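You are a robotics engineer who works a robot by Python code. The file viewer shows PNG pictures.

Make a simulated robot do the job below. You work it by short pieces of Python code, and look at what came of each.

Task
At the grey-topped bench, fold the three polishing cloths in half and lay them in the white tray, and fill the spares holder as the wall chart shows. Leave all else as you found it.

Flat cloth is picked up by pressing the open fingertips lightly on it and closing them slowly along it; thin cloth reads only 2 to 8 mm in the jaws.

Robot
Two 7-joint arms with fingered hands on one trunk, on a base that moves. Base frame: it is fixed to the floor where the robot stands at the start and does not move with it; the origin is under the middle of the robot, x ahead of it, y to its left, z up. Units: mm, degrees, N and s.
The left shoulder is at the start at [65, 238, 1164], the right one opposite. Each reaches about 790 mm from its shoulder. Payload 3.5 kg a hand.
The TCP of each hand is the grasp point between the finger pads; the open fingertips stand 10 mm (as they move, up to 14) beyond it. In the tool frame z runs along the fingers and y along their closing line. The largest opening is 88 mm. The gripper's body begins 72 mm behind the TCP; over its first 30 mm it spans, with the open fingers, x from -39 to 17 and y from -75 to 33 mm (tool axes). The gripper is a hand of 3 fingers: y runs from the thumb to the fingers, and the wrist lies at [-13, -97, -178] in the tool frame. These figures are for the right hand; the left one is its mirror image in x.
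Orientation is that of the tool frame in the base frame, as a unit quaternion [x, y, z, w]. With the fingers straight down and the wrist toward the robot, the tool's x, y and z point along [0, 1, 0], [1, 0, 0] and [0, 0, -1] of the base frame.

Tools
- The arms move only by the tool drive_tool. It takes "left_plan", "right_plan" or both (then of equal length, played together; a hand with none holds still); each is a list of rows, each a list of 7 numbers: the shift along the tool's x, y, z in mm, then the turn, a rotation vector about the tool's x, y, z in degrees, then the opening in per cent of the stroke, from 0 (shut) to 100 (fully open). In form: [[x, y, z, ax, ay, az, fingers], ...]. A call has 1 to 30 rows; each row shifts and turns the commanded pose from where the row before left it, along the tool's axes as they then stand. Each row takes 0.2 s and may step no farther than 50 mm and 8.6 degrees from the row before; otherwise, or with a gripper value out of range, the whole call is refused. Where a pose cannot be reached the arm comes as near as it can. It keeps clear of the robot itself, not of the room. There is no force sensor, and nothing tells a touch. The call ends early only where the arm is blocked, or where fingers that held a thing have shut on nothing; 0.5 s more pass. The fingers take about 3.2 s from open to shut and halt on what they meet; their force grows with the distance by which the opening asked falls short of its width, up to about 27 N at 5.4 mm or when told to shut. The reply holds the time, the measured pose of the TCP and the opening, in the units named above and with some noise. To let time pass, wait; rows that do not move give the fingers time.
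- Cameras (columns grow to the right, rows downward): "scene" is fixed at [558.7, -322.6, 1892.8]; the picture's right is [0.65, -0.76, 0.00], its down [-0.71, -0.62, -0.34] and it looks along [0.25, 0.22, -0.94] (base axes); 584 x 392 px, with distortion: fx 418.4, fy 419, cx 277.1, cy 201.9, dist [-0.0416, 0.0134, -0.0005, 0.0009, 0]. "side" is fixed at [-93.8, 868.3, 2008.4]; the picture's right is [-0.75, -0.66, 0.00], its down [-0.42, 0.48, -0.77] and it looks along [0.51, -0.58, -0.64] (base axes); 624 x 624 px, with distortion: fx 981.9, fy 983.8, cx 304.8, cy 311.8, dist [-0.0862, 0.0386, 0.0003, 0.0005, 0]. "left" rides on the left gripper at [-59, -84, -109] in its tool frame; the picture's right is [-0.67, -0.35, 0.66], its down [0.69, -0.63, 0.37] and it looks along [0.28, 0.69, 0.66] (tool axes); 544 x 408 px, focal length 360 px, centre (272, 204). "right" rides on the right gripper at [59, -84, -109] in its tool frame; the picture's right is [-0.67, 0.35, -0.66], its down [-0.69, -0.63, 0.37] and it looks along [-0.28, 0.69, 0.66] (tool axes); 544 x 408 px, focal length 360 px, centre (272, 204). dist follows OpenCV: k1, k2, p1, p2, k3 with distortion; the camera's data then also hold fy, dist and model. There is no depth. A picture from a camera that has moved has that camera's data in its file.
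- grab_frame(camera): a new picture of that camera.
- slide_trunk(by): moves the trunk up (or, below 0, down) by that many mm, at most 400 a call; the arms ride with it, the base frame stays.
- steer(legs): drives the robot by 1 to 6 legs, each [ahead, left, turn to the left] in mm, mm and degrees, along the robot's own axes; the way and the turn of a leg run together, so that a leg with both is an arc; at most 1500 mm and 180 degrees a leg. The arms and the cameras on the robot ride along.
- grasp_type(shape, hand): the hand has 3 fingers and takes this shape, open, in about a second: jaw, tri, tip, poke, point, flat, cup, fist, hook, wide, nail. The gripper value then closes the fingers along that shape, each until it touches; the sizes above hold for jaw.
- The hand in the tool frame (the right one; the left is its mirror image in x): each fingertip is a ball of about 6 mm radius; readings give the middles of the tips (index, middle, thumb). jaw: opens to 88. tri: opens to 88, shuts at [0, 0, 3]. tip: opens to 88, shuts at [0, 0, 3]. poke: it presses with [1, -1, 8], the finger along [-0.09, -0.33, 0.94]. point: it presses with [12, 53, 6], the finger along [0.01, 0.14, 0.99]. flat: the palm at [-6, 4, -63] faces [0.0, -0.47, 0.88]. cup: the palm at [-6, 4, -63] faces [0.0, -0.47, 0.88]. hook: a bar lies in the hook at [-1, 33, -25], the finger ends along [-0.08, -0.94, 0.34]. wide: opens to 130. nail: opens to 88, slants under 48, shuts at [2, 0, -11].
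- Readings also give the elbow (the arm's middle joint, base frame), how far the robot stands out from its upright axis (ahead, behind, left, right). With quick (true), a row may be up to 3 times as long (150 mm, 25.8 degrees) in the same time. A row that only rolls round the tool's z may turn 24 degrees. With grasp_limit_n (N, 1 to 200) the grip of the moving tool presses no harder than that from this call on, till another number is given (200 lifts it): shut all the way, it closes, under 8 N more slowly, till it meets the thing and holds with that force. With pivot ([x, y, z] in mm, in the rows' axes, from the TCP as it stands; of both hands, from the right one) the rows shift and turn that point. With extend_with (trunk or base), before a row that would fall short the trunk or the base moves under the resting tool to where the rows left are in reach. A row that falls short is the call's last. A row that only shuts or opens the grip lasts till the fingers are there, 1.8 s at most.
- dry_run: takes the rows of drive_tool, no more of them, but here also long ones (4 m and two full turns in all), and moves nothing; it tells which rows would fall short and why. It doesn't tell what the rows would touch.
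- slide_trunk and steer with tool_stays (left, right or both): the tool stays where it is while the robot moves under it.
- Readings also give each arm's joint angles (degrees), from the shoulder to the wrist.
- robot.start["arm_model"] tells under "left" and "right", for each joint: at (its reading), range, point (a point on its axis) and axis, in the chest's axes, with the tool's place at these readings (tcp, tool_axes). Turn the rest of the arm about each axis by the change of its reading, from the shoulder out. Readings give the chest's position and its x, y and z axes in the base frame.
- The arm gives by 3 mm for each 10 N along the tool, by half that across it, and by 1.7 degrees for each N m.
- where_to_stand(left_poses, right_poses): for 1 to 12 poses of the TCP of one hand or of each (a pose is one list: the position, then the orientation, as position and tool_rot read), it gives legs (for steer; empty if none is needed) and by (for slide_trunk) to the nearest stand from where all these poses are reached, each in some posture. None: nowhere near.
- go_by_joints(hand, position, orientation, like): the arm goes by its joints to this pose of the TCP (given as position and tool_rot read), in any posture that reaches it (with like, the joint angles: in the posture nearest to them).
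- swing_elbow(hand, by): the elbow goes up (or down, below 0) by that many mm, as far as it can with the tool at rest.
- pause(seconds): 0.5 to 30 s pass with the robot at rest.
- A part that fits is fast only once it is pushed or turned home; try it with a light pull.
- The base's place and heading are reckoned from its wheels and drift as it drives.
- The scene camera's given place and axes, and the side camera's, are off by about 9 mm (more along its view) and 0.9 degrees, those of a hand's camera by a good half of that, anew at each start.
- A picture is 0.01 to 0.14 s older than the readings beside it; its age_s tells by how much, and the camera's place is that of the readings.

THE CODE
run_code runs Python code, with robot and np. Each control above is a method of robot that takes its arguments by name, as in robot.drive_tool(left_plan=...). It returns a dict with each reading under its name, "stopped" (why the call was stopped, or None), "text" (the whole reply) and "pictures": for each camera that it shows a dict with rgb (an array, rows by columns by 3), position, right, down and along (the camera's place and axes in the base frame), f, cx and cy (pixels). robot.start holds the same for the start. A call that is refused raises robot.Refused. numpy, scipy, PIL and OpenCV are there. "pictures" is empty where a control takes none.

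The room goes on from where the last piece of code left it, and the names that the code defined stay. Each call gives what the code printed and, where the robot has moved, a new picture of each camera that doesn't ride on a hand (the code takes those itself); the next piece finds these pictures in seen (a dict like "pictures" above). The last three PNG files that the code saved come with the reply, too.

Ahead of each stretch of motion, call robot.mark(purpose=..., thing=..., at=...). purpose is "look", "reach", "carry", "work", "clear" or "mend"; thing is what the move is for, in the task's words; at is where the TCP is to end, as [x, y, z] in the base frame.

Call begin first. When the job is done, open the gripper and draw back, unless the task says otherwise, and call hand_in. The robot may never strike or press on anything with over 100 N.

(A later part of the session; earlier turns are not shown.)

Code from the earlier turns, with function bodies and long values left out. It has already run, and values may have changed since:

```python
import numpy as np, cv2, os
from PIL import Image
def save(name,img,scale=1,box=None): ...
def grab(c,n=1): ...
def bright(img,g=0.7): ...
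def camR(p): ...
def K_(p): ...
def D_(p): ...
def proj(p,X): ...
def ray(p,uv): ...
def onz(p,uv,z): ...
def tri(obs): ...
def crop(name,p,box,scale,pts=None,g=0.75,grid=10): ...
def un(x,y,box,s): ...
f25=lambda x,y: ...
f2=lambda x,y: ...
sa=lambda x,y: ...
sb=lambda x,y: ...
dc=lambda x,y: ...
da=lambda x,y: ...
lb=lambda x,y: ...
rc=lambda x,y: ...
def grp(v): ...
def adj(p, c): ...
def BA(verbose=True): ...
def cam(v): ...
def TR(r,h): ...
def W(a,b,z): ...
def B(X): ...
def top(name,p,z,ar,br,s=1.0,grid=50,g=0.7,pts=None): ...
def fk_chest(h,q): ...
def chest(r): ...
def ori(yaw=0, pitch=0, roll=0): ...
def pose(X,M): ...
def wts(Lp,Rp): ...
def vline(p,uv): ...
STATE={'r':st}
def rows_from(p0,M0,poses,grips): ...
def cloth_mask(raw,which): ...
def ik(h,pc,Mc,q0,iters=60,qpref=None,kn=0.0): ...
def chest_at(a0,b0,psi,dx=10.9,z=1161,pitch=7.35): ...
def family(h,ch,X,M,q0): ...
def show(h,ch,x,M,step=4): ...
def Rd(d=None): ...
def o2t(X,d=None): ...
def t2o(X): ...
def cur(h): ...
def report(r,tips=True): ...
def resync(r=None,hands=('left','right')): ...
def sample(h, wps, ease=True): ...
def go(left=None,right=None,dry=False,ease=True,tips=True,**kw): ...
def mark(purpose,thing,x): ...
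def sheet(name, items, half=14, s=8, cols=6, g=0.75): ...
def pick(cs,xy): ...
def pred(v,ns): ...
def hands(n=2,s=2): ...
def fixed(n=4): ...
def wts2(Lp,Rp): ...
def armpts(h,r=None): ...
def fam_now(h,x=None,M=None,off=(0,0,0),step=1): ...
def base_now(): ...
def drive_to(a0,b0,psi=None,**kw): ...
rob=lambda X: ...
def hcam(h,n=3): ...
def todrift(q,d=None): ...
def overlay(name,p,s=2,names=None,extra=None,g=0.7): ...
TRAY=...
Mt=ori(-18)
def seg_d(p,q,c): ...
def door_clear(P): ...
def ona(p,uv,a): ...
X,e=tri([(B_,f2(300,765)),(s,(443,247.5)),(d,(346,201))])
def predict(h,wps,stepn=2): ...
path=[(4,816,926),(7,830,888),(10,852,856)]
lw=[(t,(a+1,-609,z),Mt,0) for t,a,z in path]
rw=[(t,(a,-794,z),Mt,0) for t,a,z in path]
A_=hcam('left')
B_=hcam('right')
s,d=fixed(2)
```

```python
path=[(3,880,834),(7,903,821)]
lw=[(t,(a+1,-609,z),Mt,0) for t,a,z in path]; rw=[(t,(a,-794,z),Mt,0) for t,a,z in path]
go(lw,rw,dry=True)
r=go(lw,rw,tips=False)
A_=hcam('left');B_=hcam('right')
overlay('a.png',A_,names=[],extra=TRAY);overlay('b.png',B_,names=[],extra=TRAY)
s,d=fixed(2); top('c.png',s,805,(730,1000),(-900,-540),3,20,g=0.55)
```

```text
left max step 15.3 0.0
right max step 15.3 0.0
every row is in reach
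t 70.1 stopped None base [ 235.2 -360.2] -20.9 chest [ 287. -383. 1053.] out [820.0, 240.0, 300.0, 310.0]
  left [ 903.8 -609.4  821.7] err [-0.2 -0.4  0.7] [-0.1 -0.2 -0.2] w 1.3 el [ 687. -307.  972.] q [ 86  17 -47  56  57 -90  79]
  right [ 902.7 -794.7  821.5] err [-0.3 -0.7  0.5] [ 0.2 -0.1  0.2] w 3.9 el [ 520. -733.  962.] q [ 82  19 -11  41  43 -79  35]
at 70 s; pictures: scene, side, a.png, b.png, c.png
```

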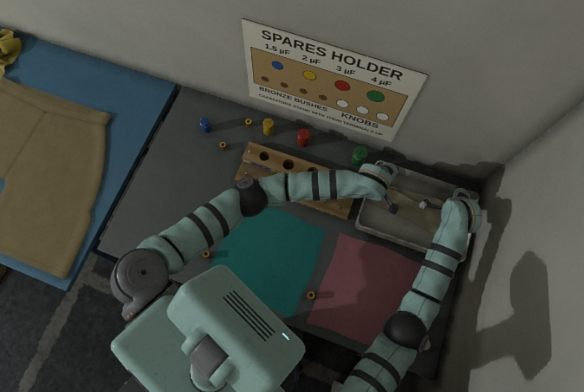

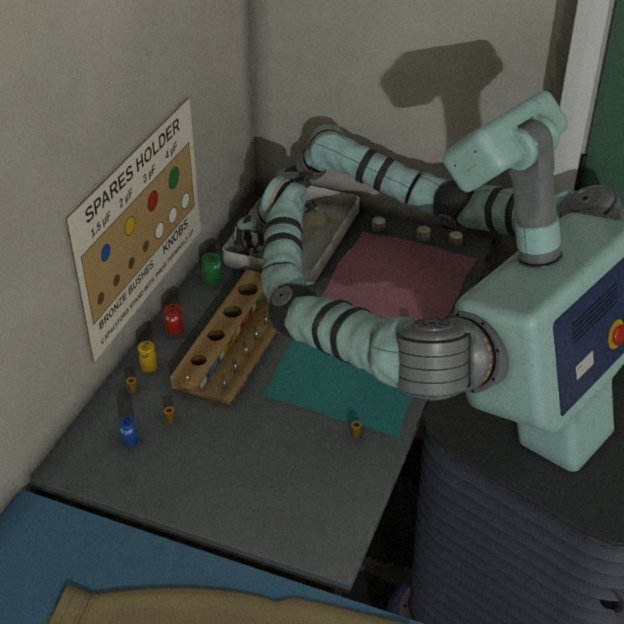

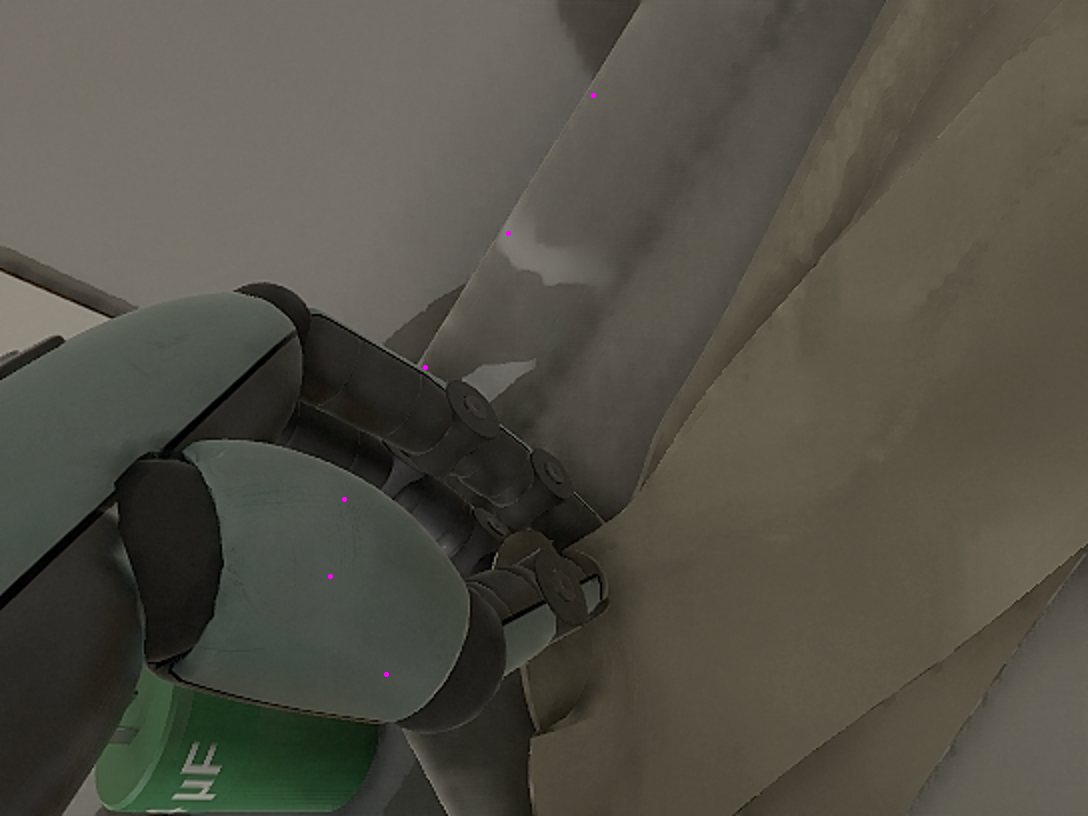

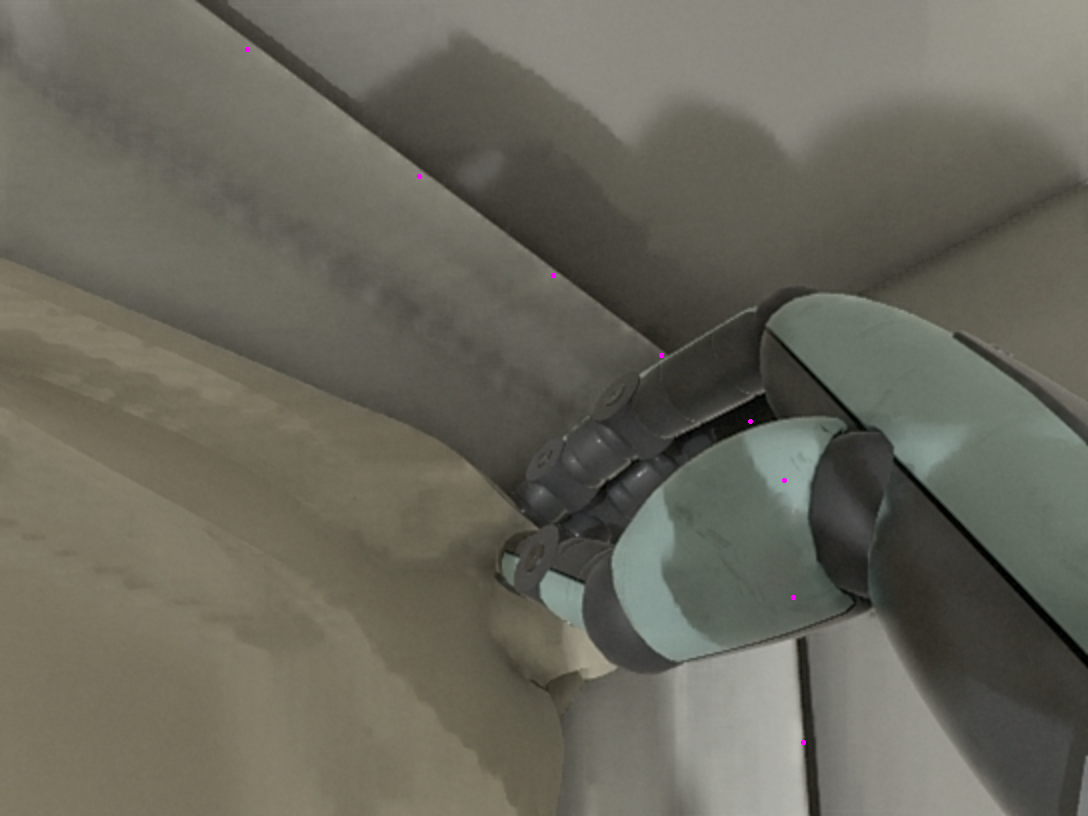

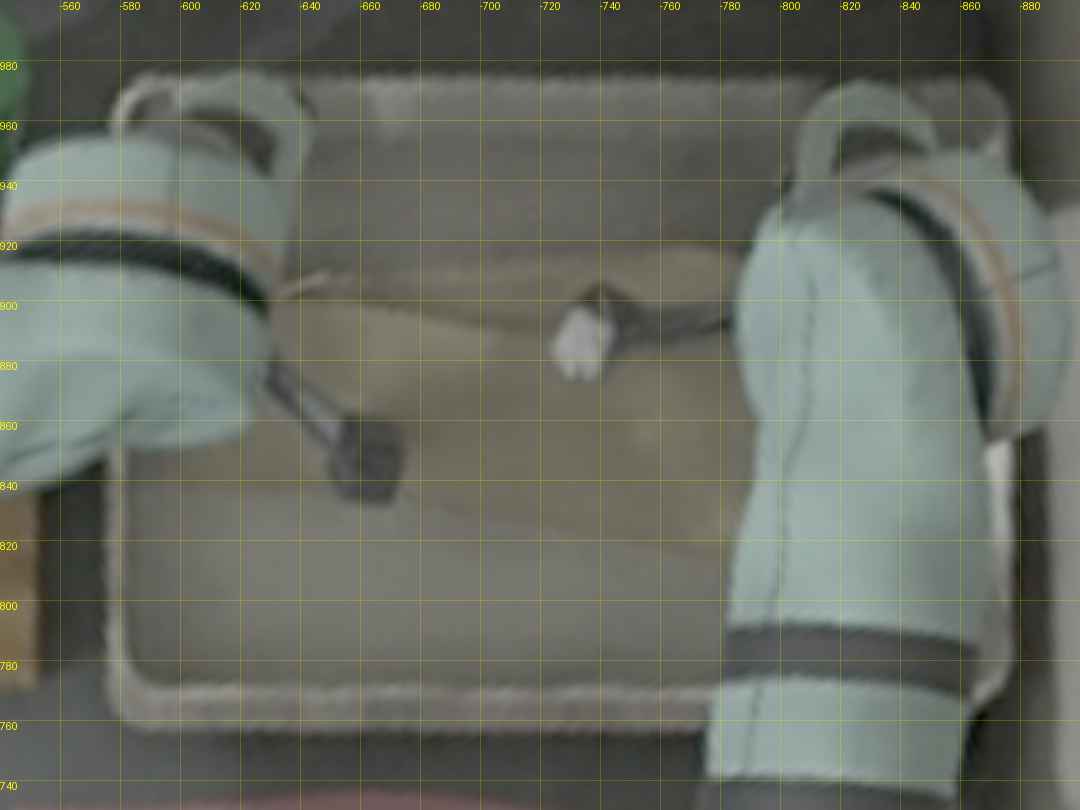

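```python
mark('clear','beige polishing cloth',(850,-701,930))
lw=[(4,(905,-609,821),Mt,30),(8,(905,-609,870),Mt,36),(13,(850,-609,930),Mt,50)]
rw=[(4,(904,-794,821),Mt,30),(8,(904,-794,870),Mt,36),(13,(850,-790,930),Mt,50)]
go(lw,rw,dry=True); predict('right',rw,4)
r=go(lw,rw,tips=False); print(door_clear(armpts('right')))
A_=hcam('left');B_=hcam('right')
overlay('a.png',A_,names=[],extra=TRAY,g=0.55);overlay('b.png',B_,names=[],extra=TRAY,g=0.55)
s,d=fixed(4); top('c.png',s,805,(730,1000),(-900,-540),3,20,g=0.55)
```

```text
left max step 22.0 0.0
right max step 21.8 0.0
every row is in reach
   right 4 e 0.0 [ 82.  19. -12.  40.  43. -79.  35.] el [ 524. -733.  963.] wr [ 806. -776. 1002.] 84.0
   right 8 e 0.0 [ 86.  20. -10.  42.  45. -86.  37.] el [ 529. -735.  983.] wr [ 806. -776. 1051.] 84.0
   right 12 e 0.0 [  80.   21.   -3.   66.   53. -111.   49.] el [ 513. -751.  957.] wr [ 757. -772. 1107.] 73.0
   right 13 e 0.0 [  79.   21.   -3.   68.   54. -113.   50.] el [ 512. -752.  954.] wr [ 752. -772. 1111.] 72.0
t 75.2 stopped None base [ 235.2 -360.2] -20.9 chest [ 287. -383. 1053.] out [780.0, 240.0, 300.0, 330.0]
  left [ 850.  -609.5  930.1] err [-0.  -0.5  0.1] [ 0.  -0.1 -0.2] w 42.8 el [ 696. -304. 1005.] q [  92   20  -41   72   72 -117   95]
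  right [ 849.4 -789.9  930.1] err [-0.6  0.1  0.1] [ 0.2 -0.1  0.2] w 42.6 el [ 510. -749.  953.] q [  79   21   -2   68   54 -113   50]
73.0
at 75 s; pictures: scene, side, a.png, b.png, c.png
```

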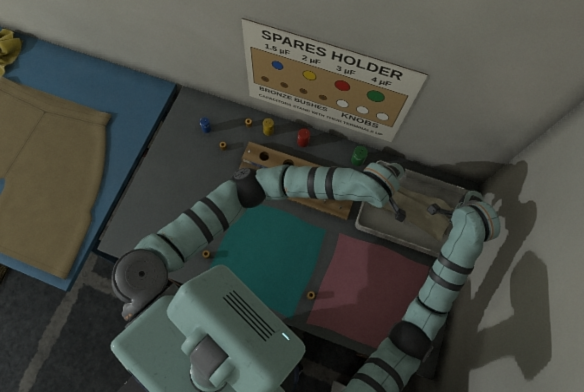

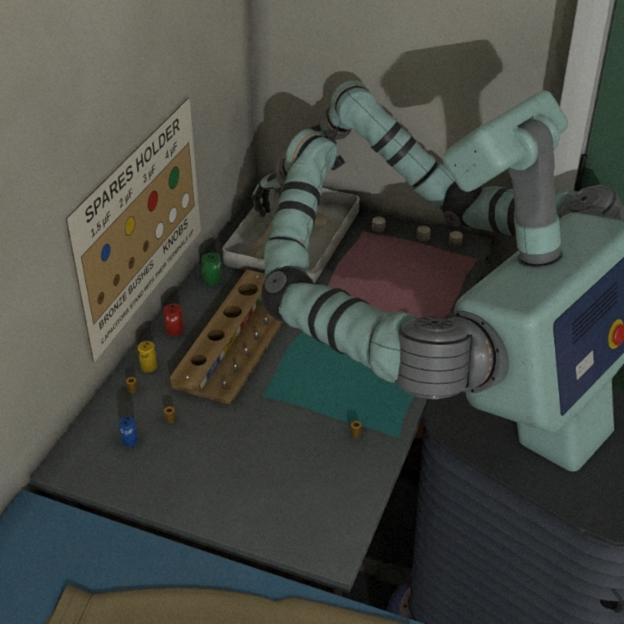

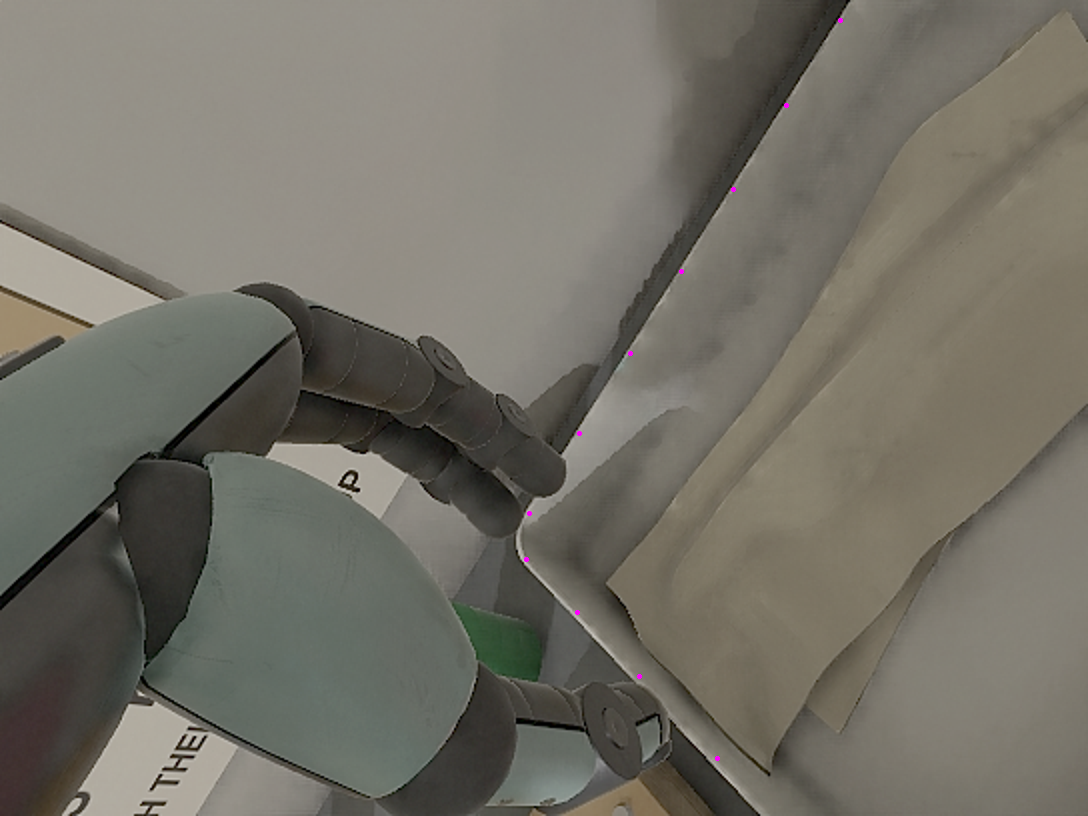

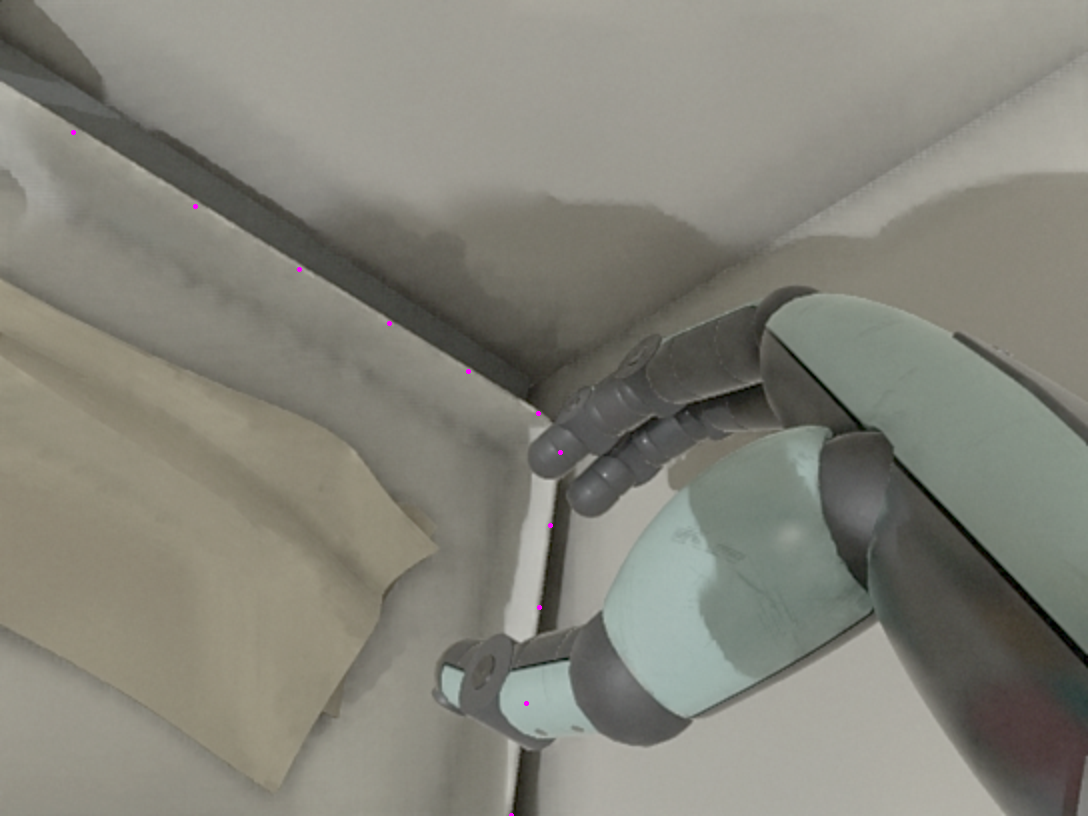

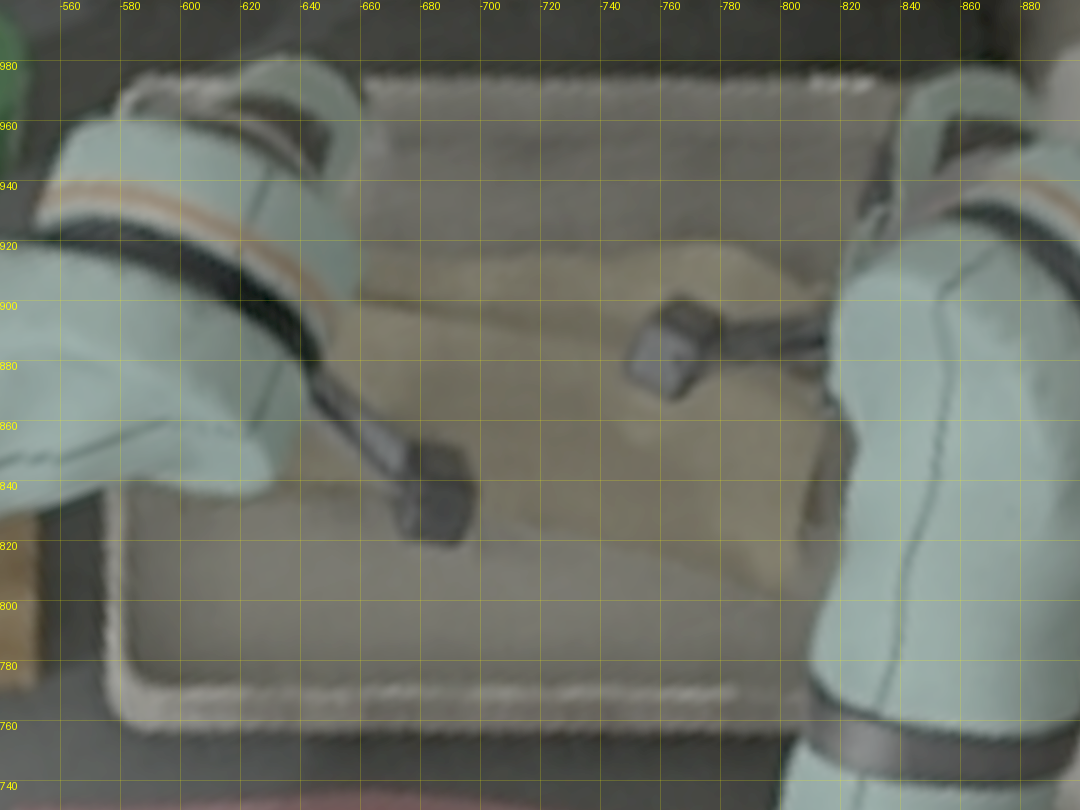

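```python
A_=hcam('left',5);B_=hcam('right',5)
def stretch(im,lo=2,hi=99.5):
    x=np.array(im).astype(float); l,h=np.percentile(x[x.sum(2)>30],[lo,hi]); return Image.fromarray(np.clip((x-l)/(h-l)*255,0,255).astype(np.uint8))
im,_=top(None,A_,807,(760,970),(-880,-560),4,20,g=0.7); stretch(im,15).save('a.png')
im,_=top(None,B_,807,(760,970),(-880,-560),4,20,g=0.7); stretch(im,15).save('b.png')
```

```text
at 75 s; pictures: a.png, b.png
```

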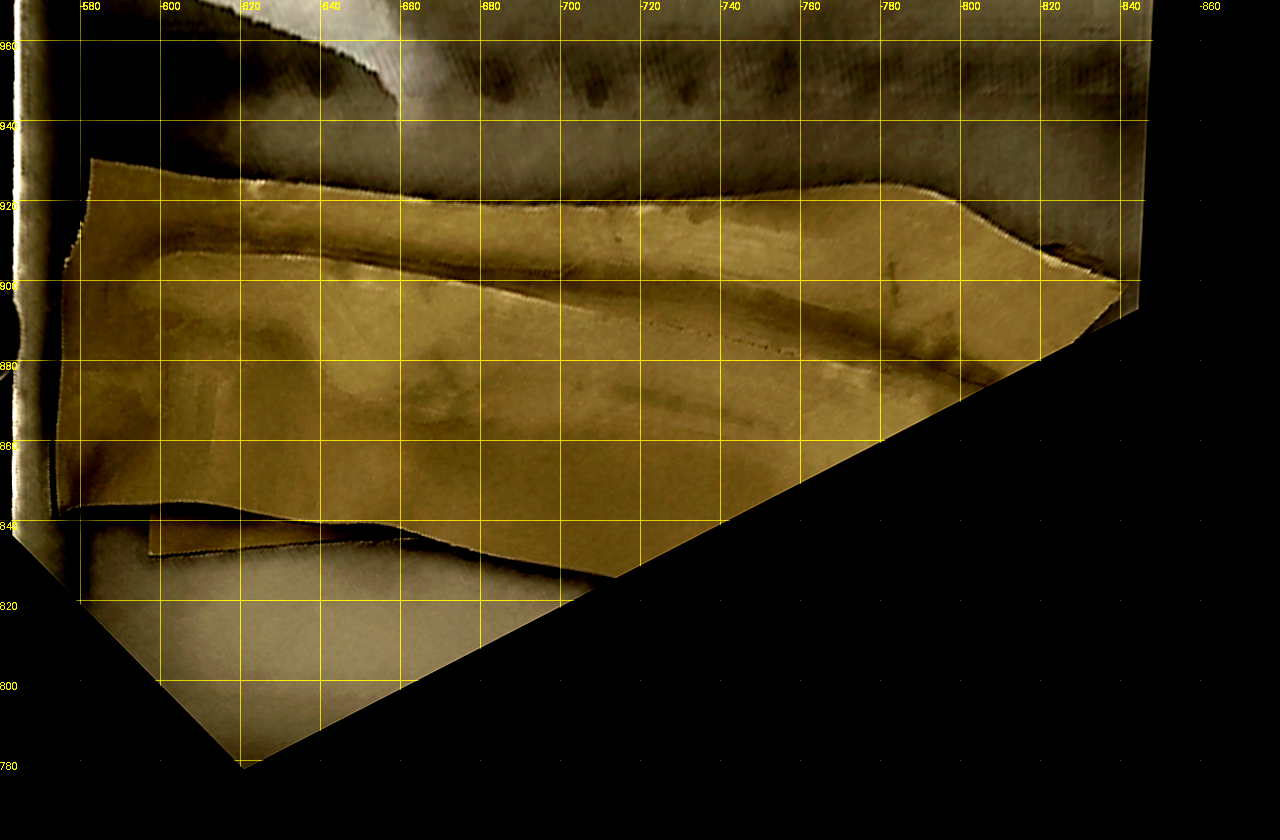

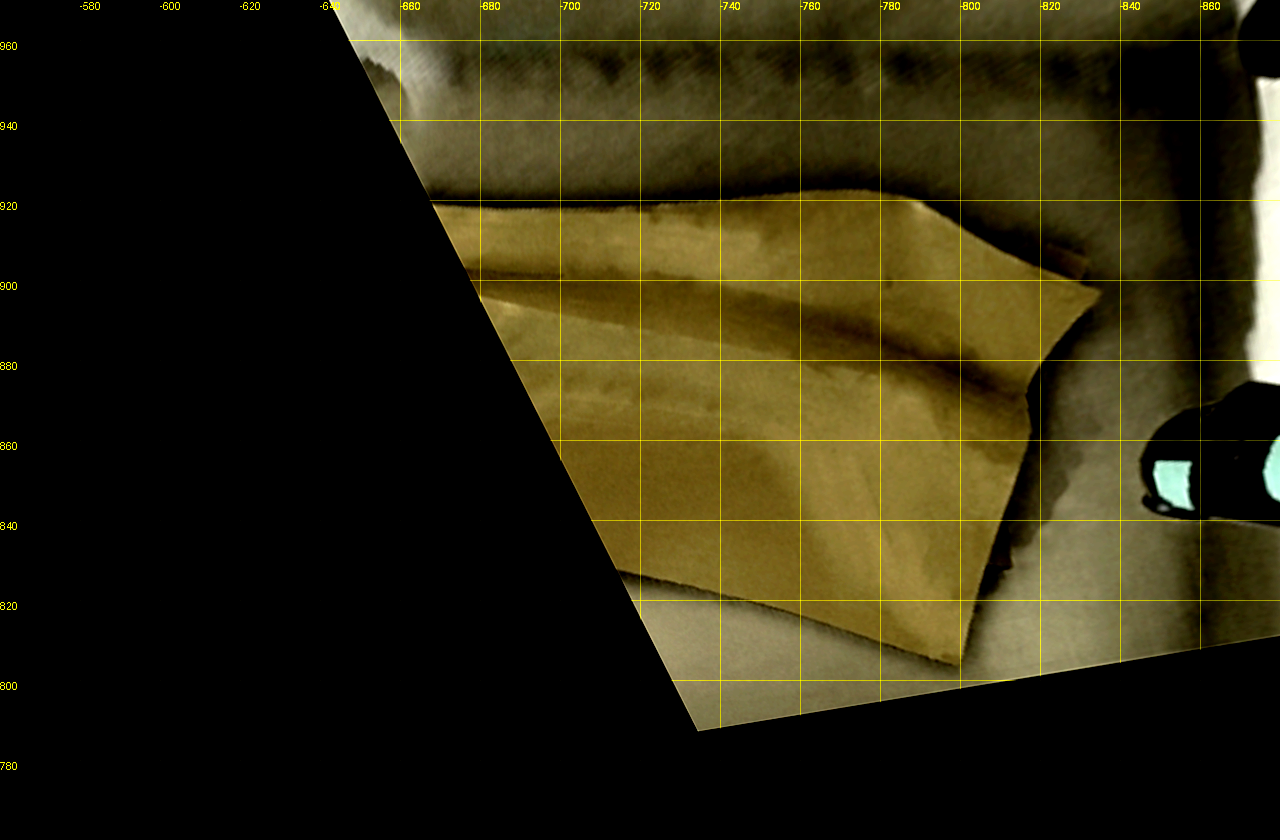

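```python
Me=ori(-12)
mark('mend','beige polishing cloth',(850,-700,814))
lw=[(6,(868,-619,835),Me,38),(10,(868,-619,814),Me,38)]
rw=[(6,(836,-782,835),Me,38),(10,(836,-782,814),Me,38)]
go(lw,rw,dry=True); predict('right',rw,5)
r=go(lw,rw); print(door_clear(armpts('right')))
A_=hcam('left');B_=hcam('right')
overlay('a.png',A_,names=[],g=0.55);overlay('b.png',B_,names=[],g=0.55)
```

```text
left max step 22.4 1.4
right max step 22.2 1.4
every row is in reach
   right 5 e 0.0 [  68.   21.   -5.   73.   52. -103.   42.] el [ 481. -755.  899.] wr [ 737. -773. 1028.] 62.0
   right 10 e 0.0 [ 65.  20.  -6.  72.  50. -97.  39.] el [ 471. -754.  885.] wr [ 736. -773.  995.] 59.0
t 77.6 stopped None base [ 235.3 -360.2] -20.9 chest [ 285. -382. 1054.] out [760.0, 240.0, 300.0, 350.0]
  left [ 866.6 -619.7  816.1] err [-1.4 -0.7  2.1] [-0.   0.  -0.2] w 35.1 el [ 678. -316.  960.] q [  85   14  -48   61   57 -100   94]
      tips [[-4.7, 23.0, 3.3], [9.2, 23.9, 3.0], [0.0, -23.1, 2.1]]
  right [ 834.4 -781.8  816.9] err [-1.6  0.2  2.9] [ 0.1 -0.4 -0.3] w 32.9 el [ 469. -752.  885.] q [ 65  20  -6  73  50 -98  40]
      tips [[4.6, 23.1, 2.9], [-8.3, 23.3, 3.6], [-0.1, -23.1, 2.6]]
59.0
at 78 s; pictures: scene, side, a.png, b.png
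```

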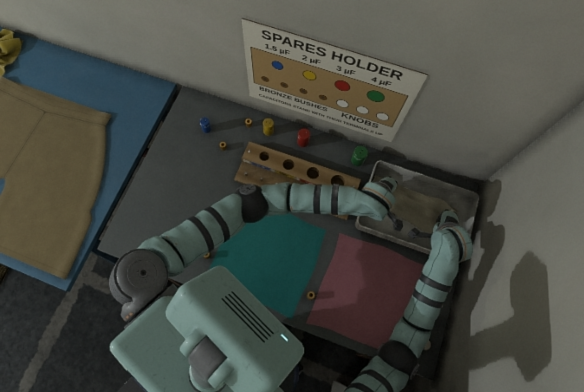

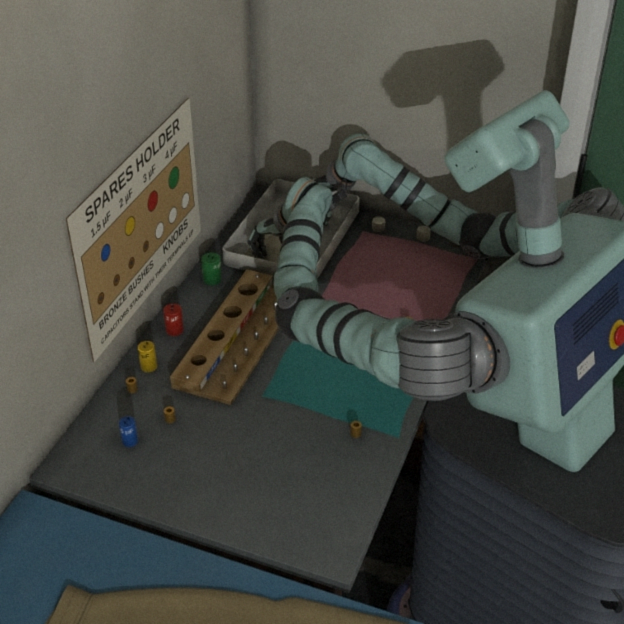

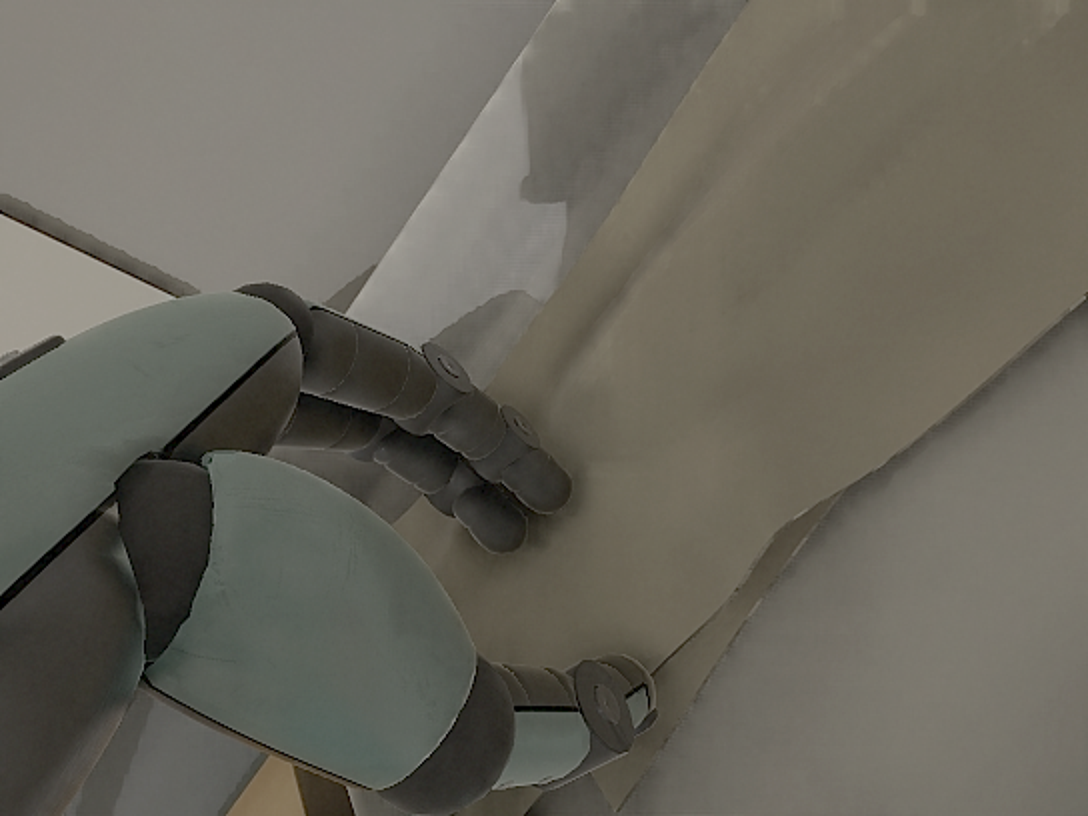

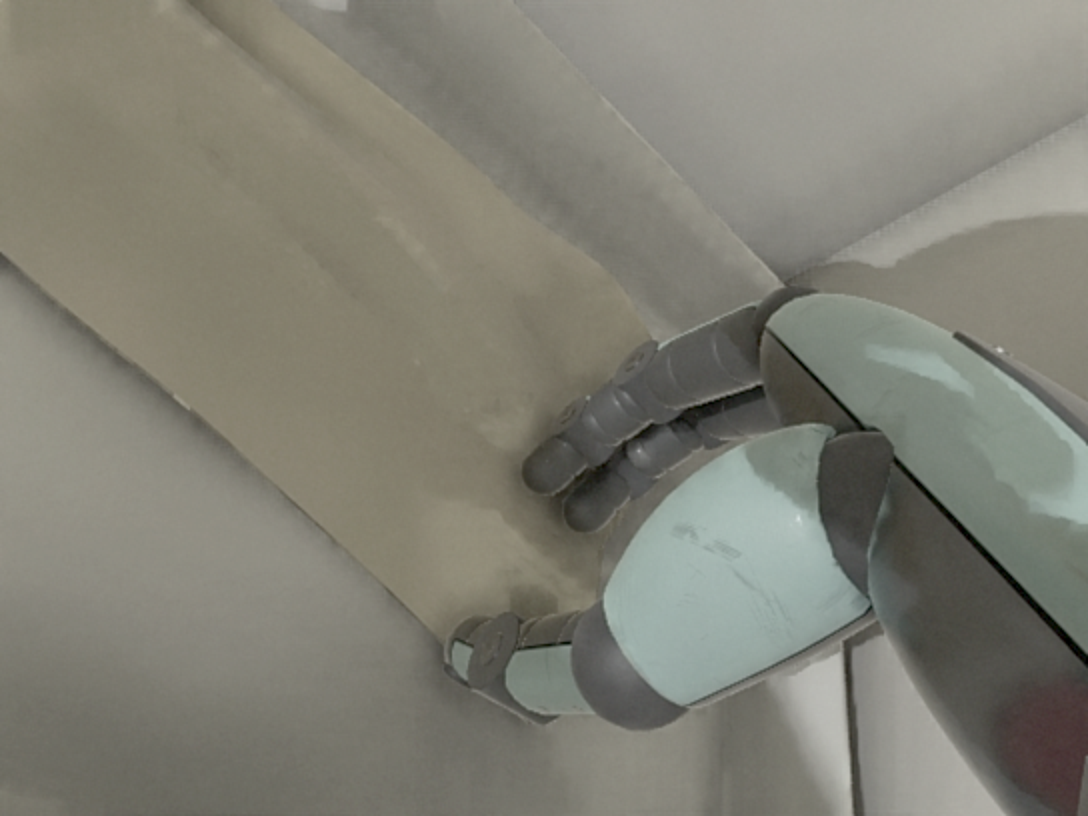

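```python
r=go(left=[(6,(840,-619,814.5),Me,38)])
A_=hcam('left');B_=hcam('right')
overlay('a.png',A_,names=[],g=0.55);overlay('b.png',B_,names=[],g=0.55)
s,d=fixed(4); im,_=top(None,s,806,(730,1000),(-900,-540),3,20,g=0.6); stretch(im).save('c.png')
```

```text
t 79.4 stopped None base [ 235.2 -360.2] -20.9 chest [ 285. -382. 1054.] out [760.0, 240.0, 300.0, 350.0]
  left [ 839.  -619.5  816.7] err [-1.  -0.5  2.2] [ 0.2 -0.  -0.2] w 33.9 el [ 678. -310.  951.] q [  83   15  -49   69   59 -106  100]
      tips [[-4.6, 22.1, 3.3], [9.0, 22.2, 3.4], [0.0, -23.1, 2.1]]
  right [ 834.9 -781.9  817.4] err [-1.1  0.1  3.4] [-0.  -0.4 -0.4] w 31.8 el [ 469. -752.  886.] q [ 65  20  -6  73  50 -98  40]
      tips [[5.7, 22.0, 2.5], [-8.6, 22.0, 4.4], [-0.1, -23.1, 2.6]]
at 79 s; pictures: scene, side, a.png, b.png, c.png
```

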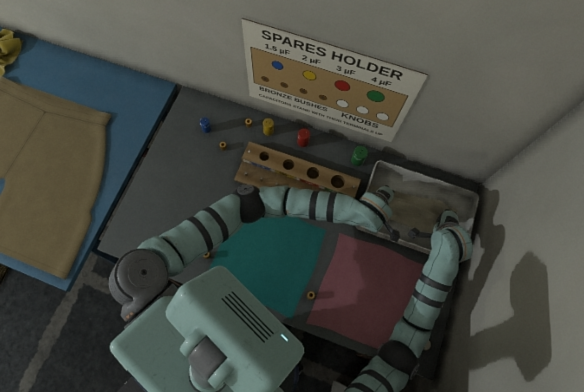

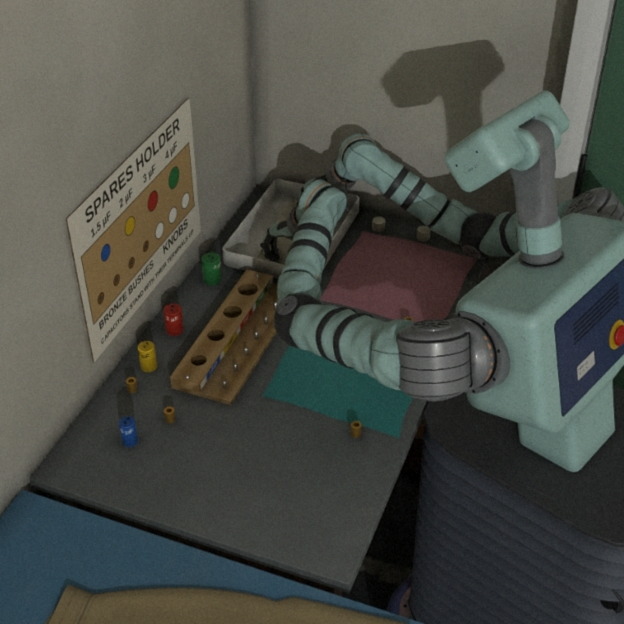

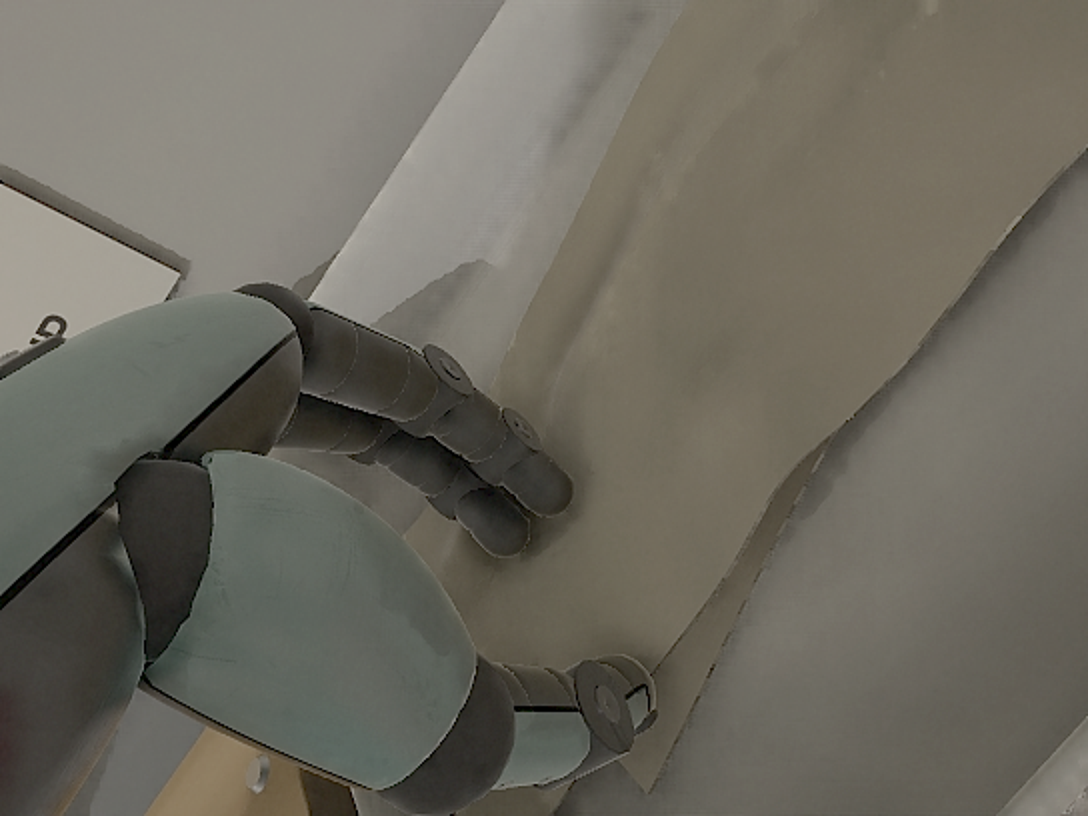

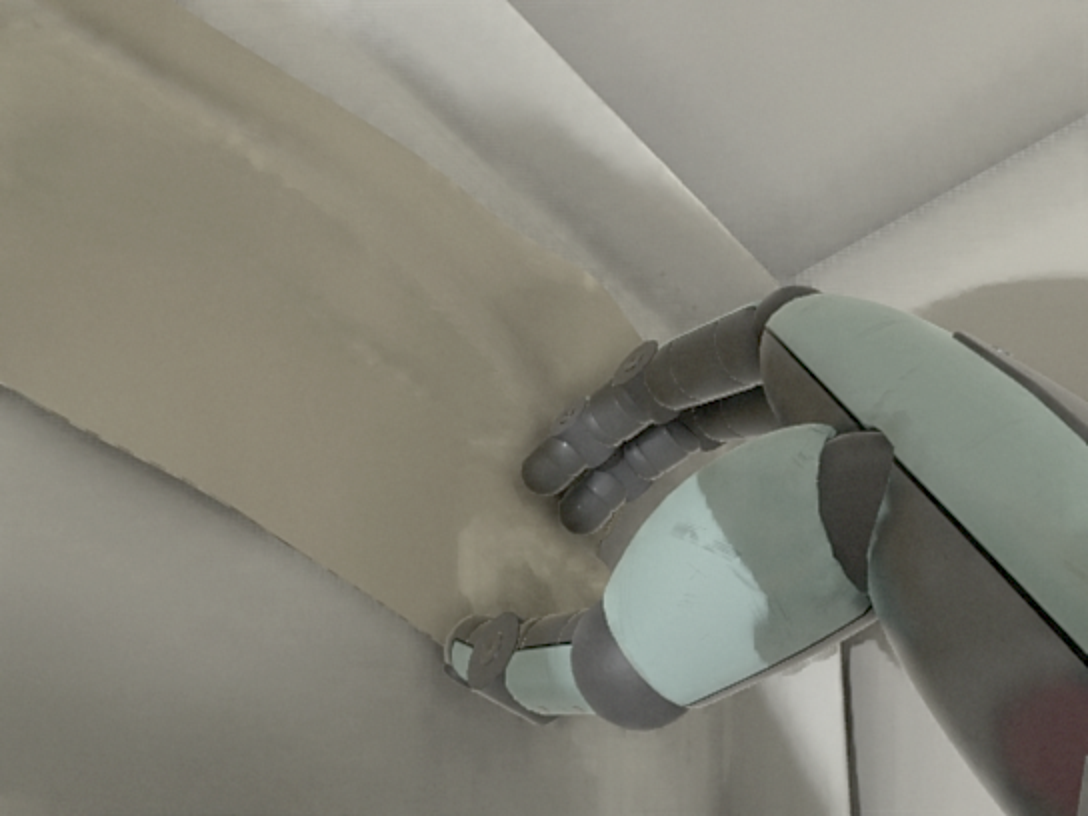

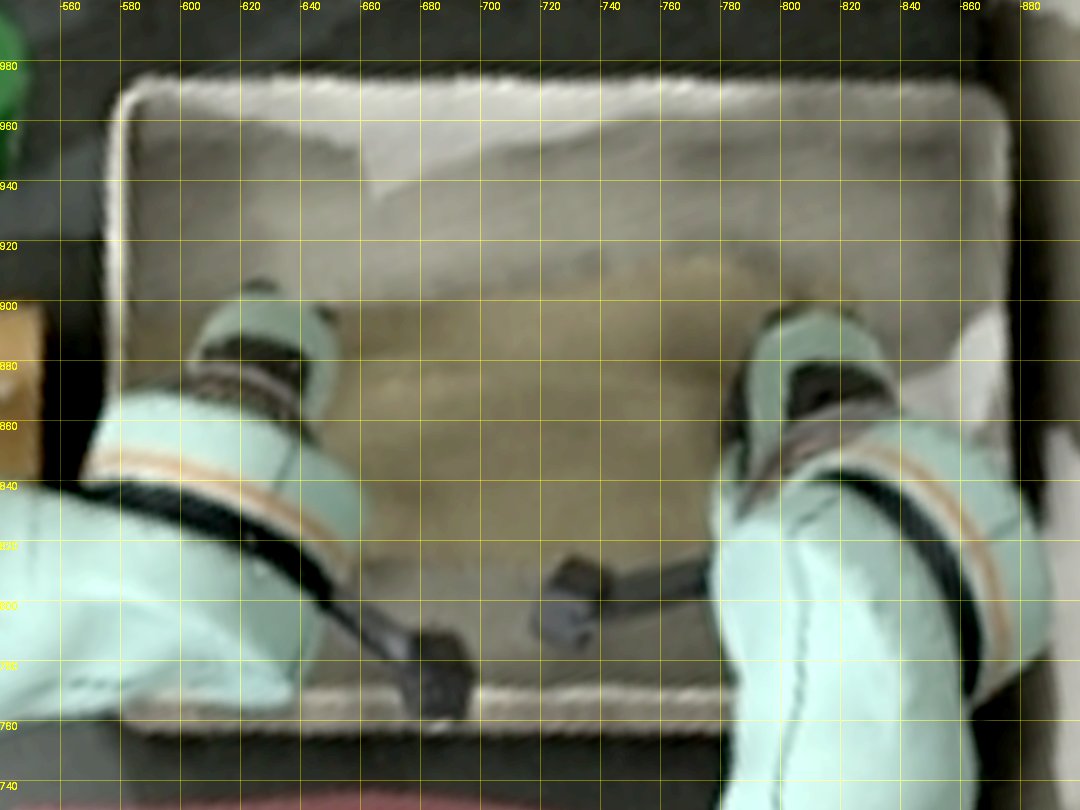

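```python
lw=[(6,(820,-633,814.5),Me,38),(7,None,None,38),(12,(845,-633,862),Me,52)]
rw=[(6,(817,-795,814.5),Me,38),(7,None,None,38),(12,(845,-795,862),Me,52)]
go(lw,rw,dry=True); predict('right',rw,3)
```

```text
left max step 15.9 0.0
right max step 16.3 0.0
every row is in reach
   right 3 e 0.0 [ 63.  21.  -5.  74.  51. -99.  39.] el [ 464. -758.  882.] wr [ 727. -780.  996.] 54.0
   right 6 e 0.0 [  62.   22.   -5.   77.   52. -100.   39.] el [ 457. -762.  877.] wr [ 717. -787.  996.] 49.0
   right 9 e 0.0 [  65.   22.   -4.   74.   52. -101.   39.] el [ 469. -761.  890.] wr [ 727. -787. 1013.] 54.0
   right 12 e 0.0 [  71.   22.   -4.   68.   53. -102.   39.] el [ 489. -758.  918.] wr [ 745. -787. 1043.] 62.0
at 79 s; pictures: scene, side
```

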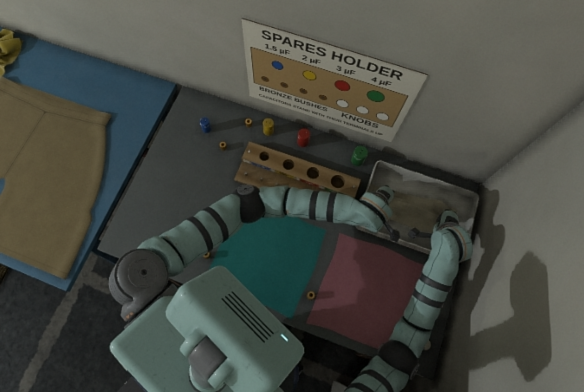

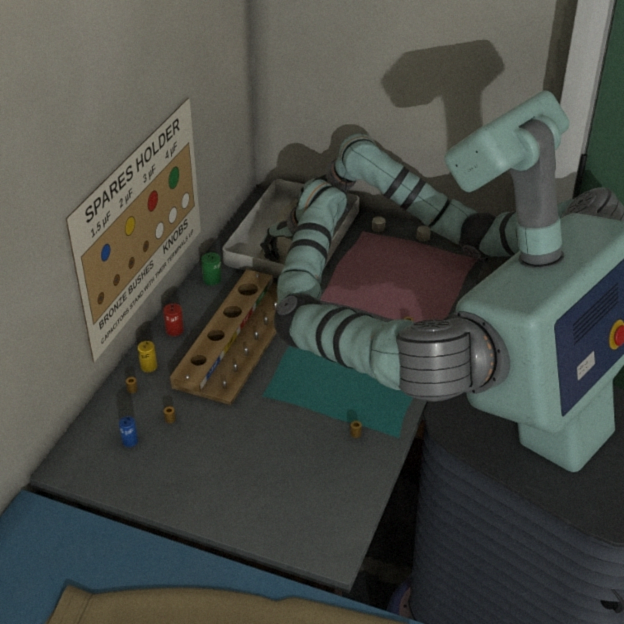

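```python
Mr=ori(-20)
lw=[(6,(820,-631,814.5),Me,38),(7,None,None,38),(12,(845,-631,862),Me,52)]
rw=[(6,(820,-795,814.5),Mr,38),(7,None,None,38),(12,(845,-795,862),Mr,52)]
go(lw,rw,dry=True); predict('right',rw,3)
r=go(lw,rw,tips=False); print(door_clear(armpts('right')))
def traytop(z=808,n=4):
    global A_,B_
    A_=hcam('left',n);B_=hcam('right',n)
    ia,_=top(None,A_,z,(760,970),(-880,-560),3.5,20,g=0.55); ib,_=top(None,B_,z,(760,970),(-880,-560),3.5,20,g=0.55)
    im=Image.new('RGB',(ia.width,ia.height*2)); im.paste(ia,(0,0)); im.paste(ib,(0,ia.height)); im.save('c.png')
    overlay('a.png',A_,names=[],g=0.55);overlay('b.png',B_,names=[],g=0.55)
traytop()
```

```text
left max step 15.9 0.0
right max step 15.9 1.9
every row is in reach
   right 3 e 0.0 [ 64.  20.  -6.  74.  48. -99.  43.] el [ 466. -754.  881.] wr [ 729. -773.  996.] 57.0
   right 6 e 0.0 [  62.   20.   -5.   76.   46. -102.   48.] el [ 462. -754.  876.] wr [ 722. -773.  996.] 56.0
   right 9 e 0.0 [  65.   20.   -5.   74.   47. -103.   48.] el [ 473. -753.  889.] wr [ 731. -773. 1013.] 60.0
   right 12 e 0.0 [  71.   20.   -4.   69.   48. -104.   48.] el [ 491. -750.  915.] wr [ 747. -773. 1043.] 67.0
t 82.2 stopped None base [ 235.2 -360.2] -20.9 chest [ 287. -383. 1053.] out [780.0, 240.0, 300.0, 340.0]
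  left [ 843.8 -631.8  862.4] err [-1.2 -0.8  0.4] [-0.  -0.2 -0.2] w 44.9 el [ 679. -326.  976.] q [  88   14  -46   66   62 -111  100]
  right [ 843.9 -795.2  862.7] err [-1.1 -0.2  0.7] [-0.2  0.1  0. ] w 44.9 el [ 488. -753.  914.] q [  71   21   -5   70   49 -105   49]
65.0
at 82 s; pictures: scene, side, c.png, a.png, b.png
```

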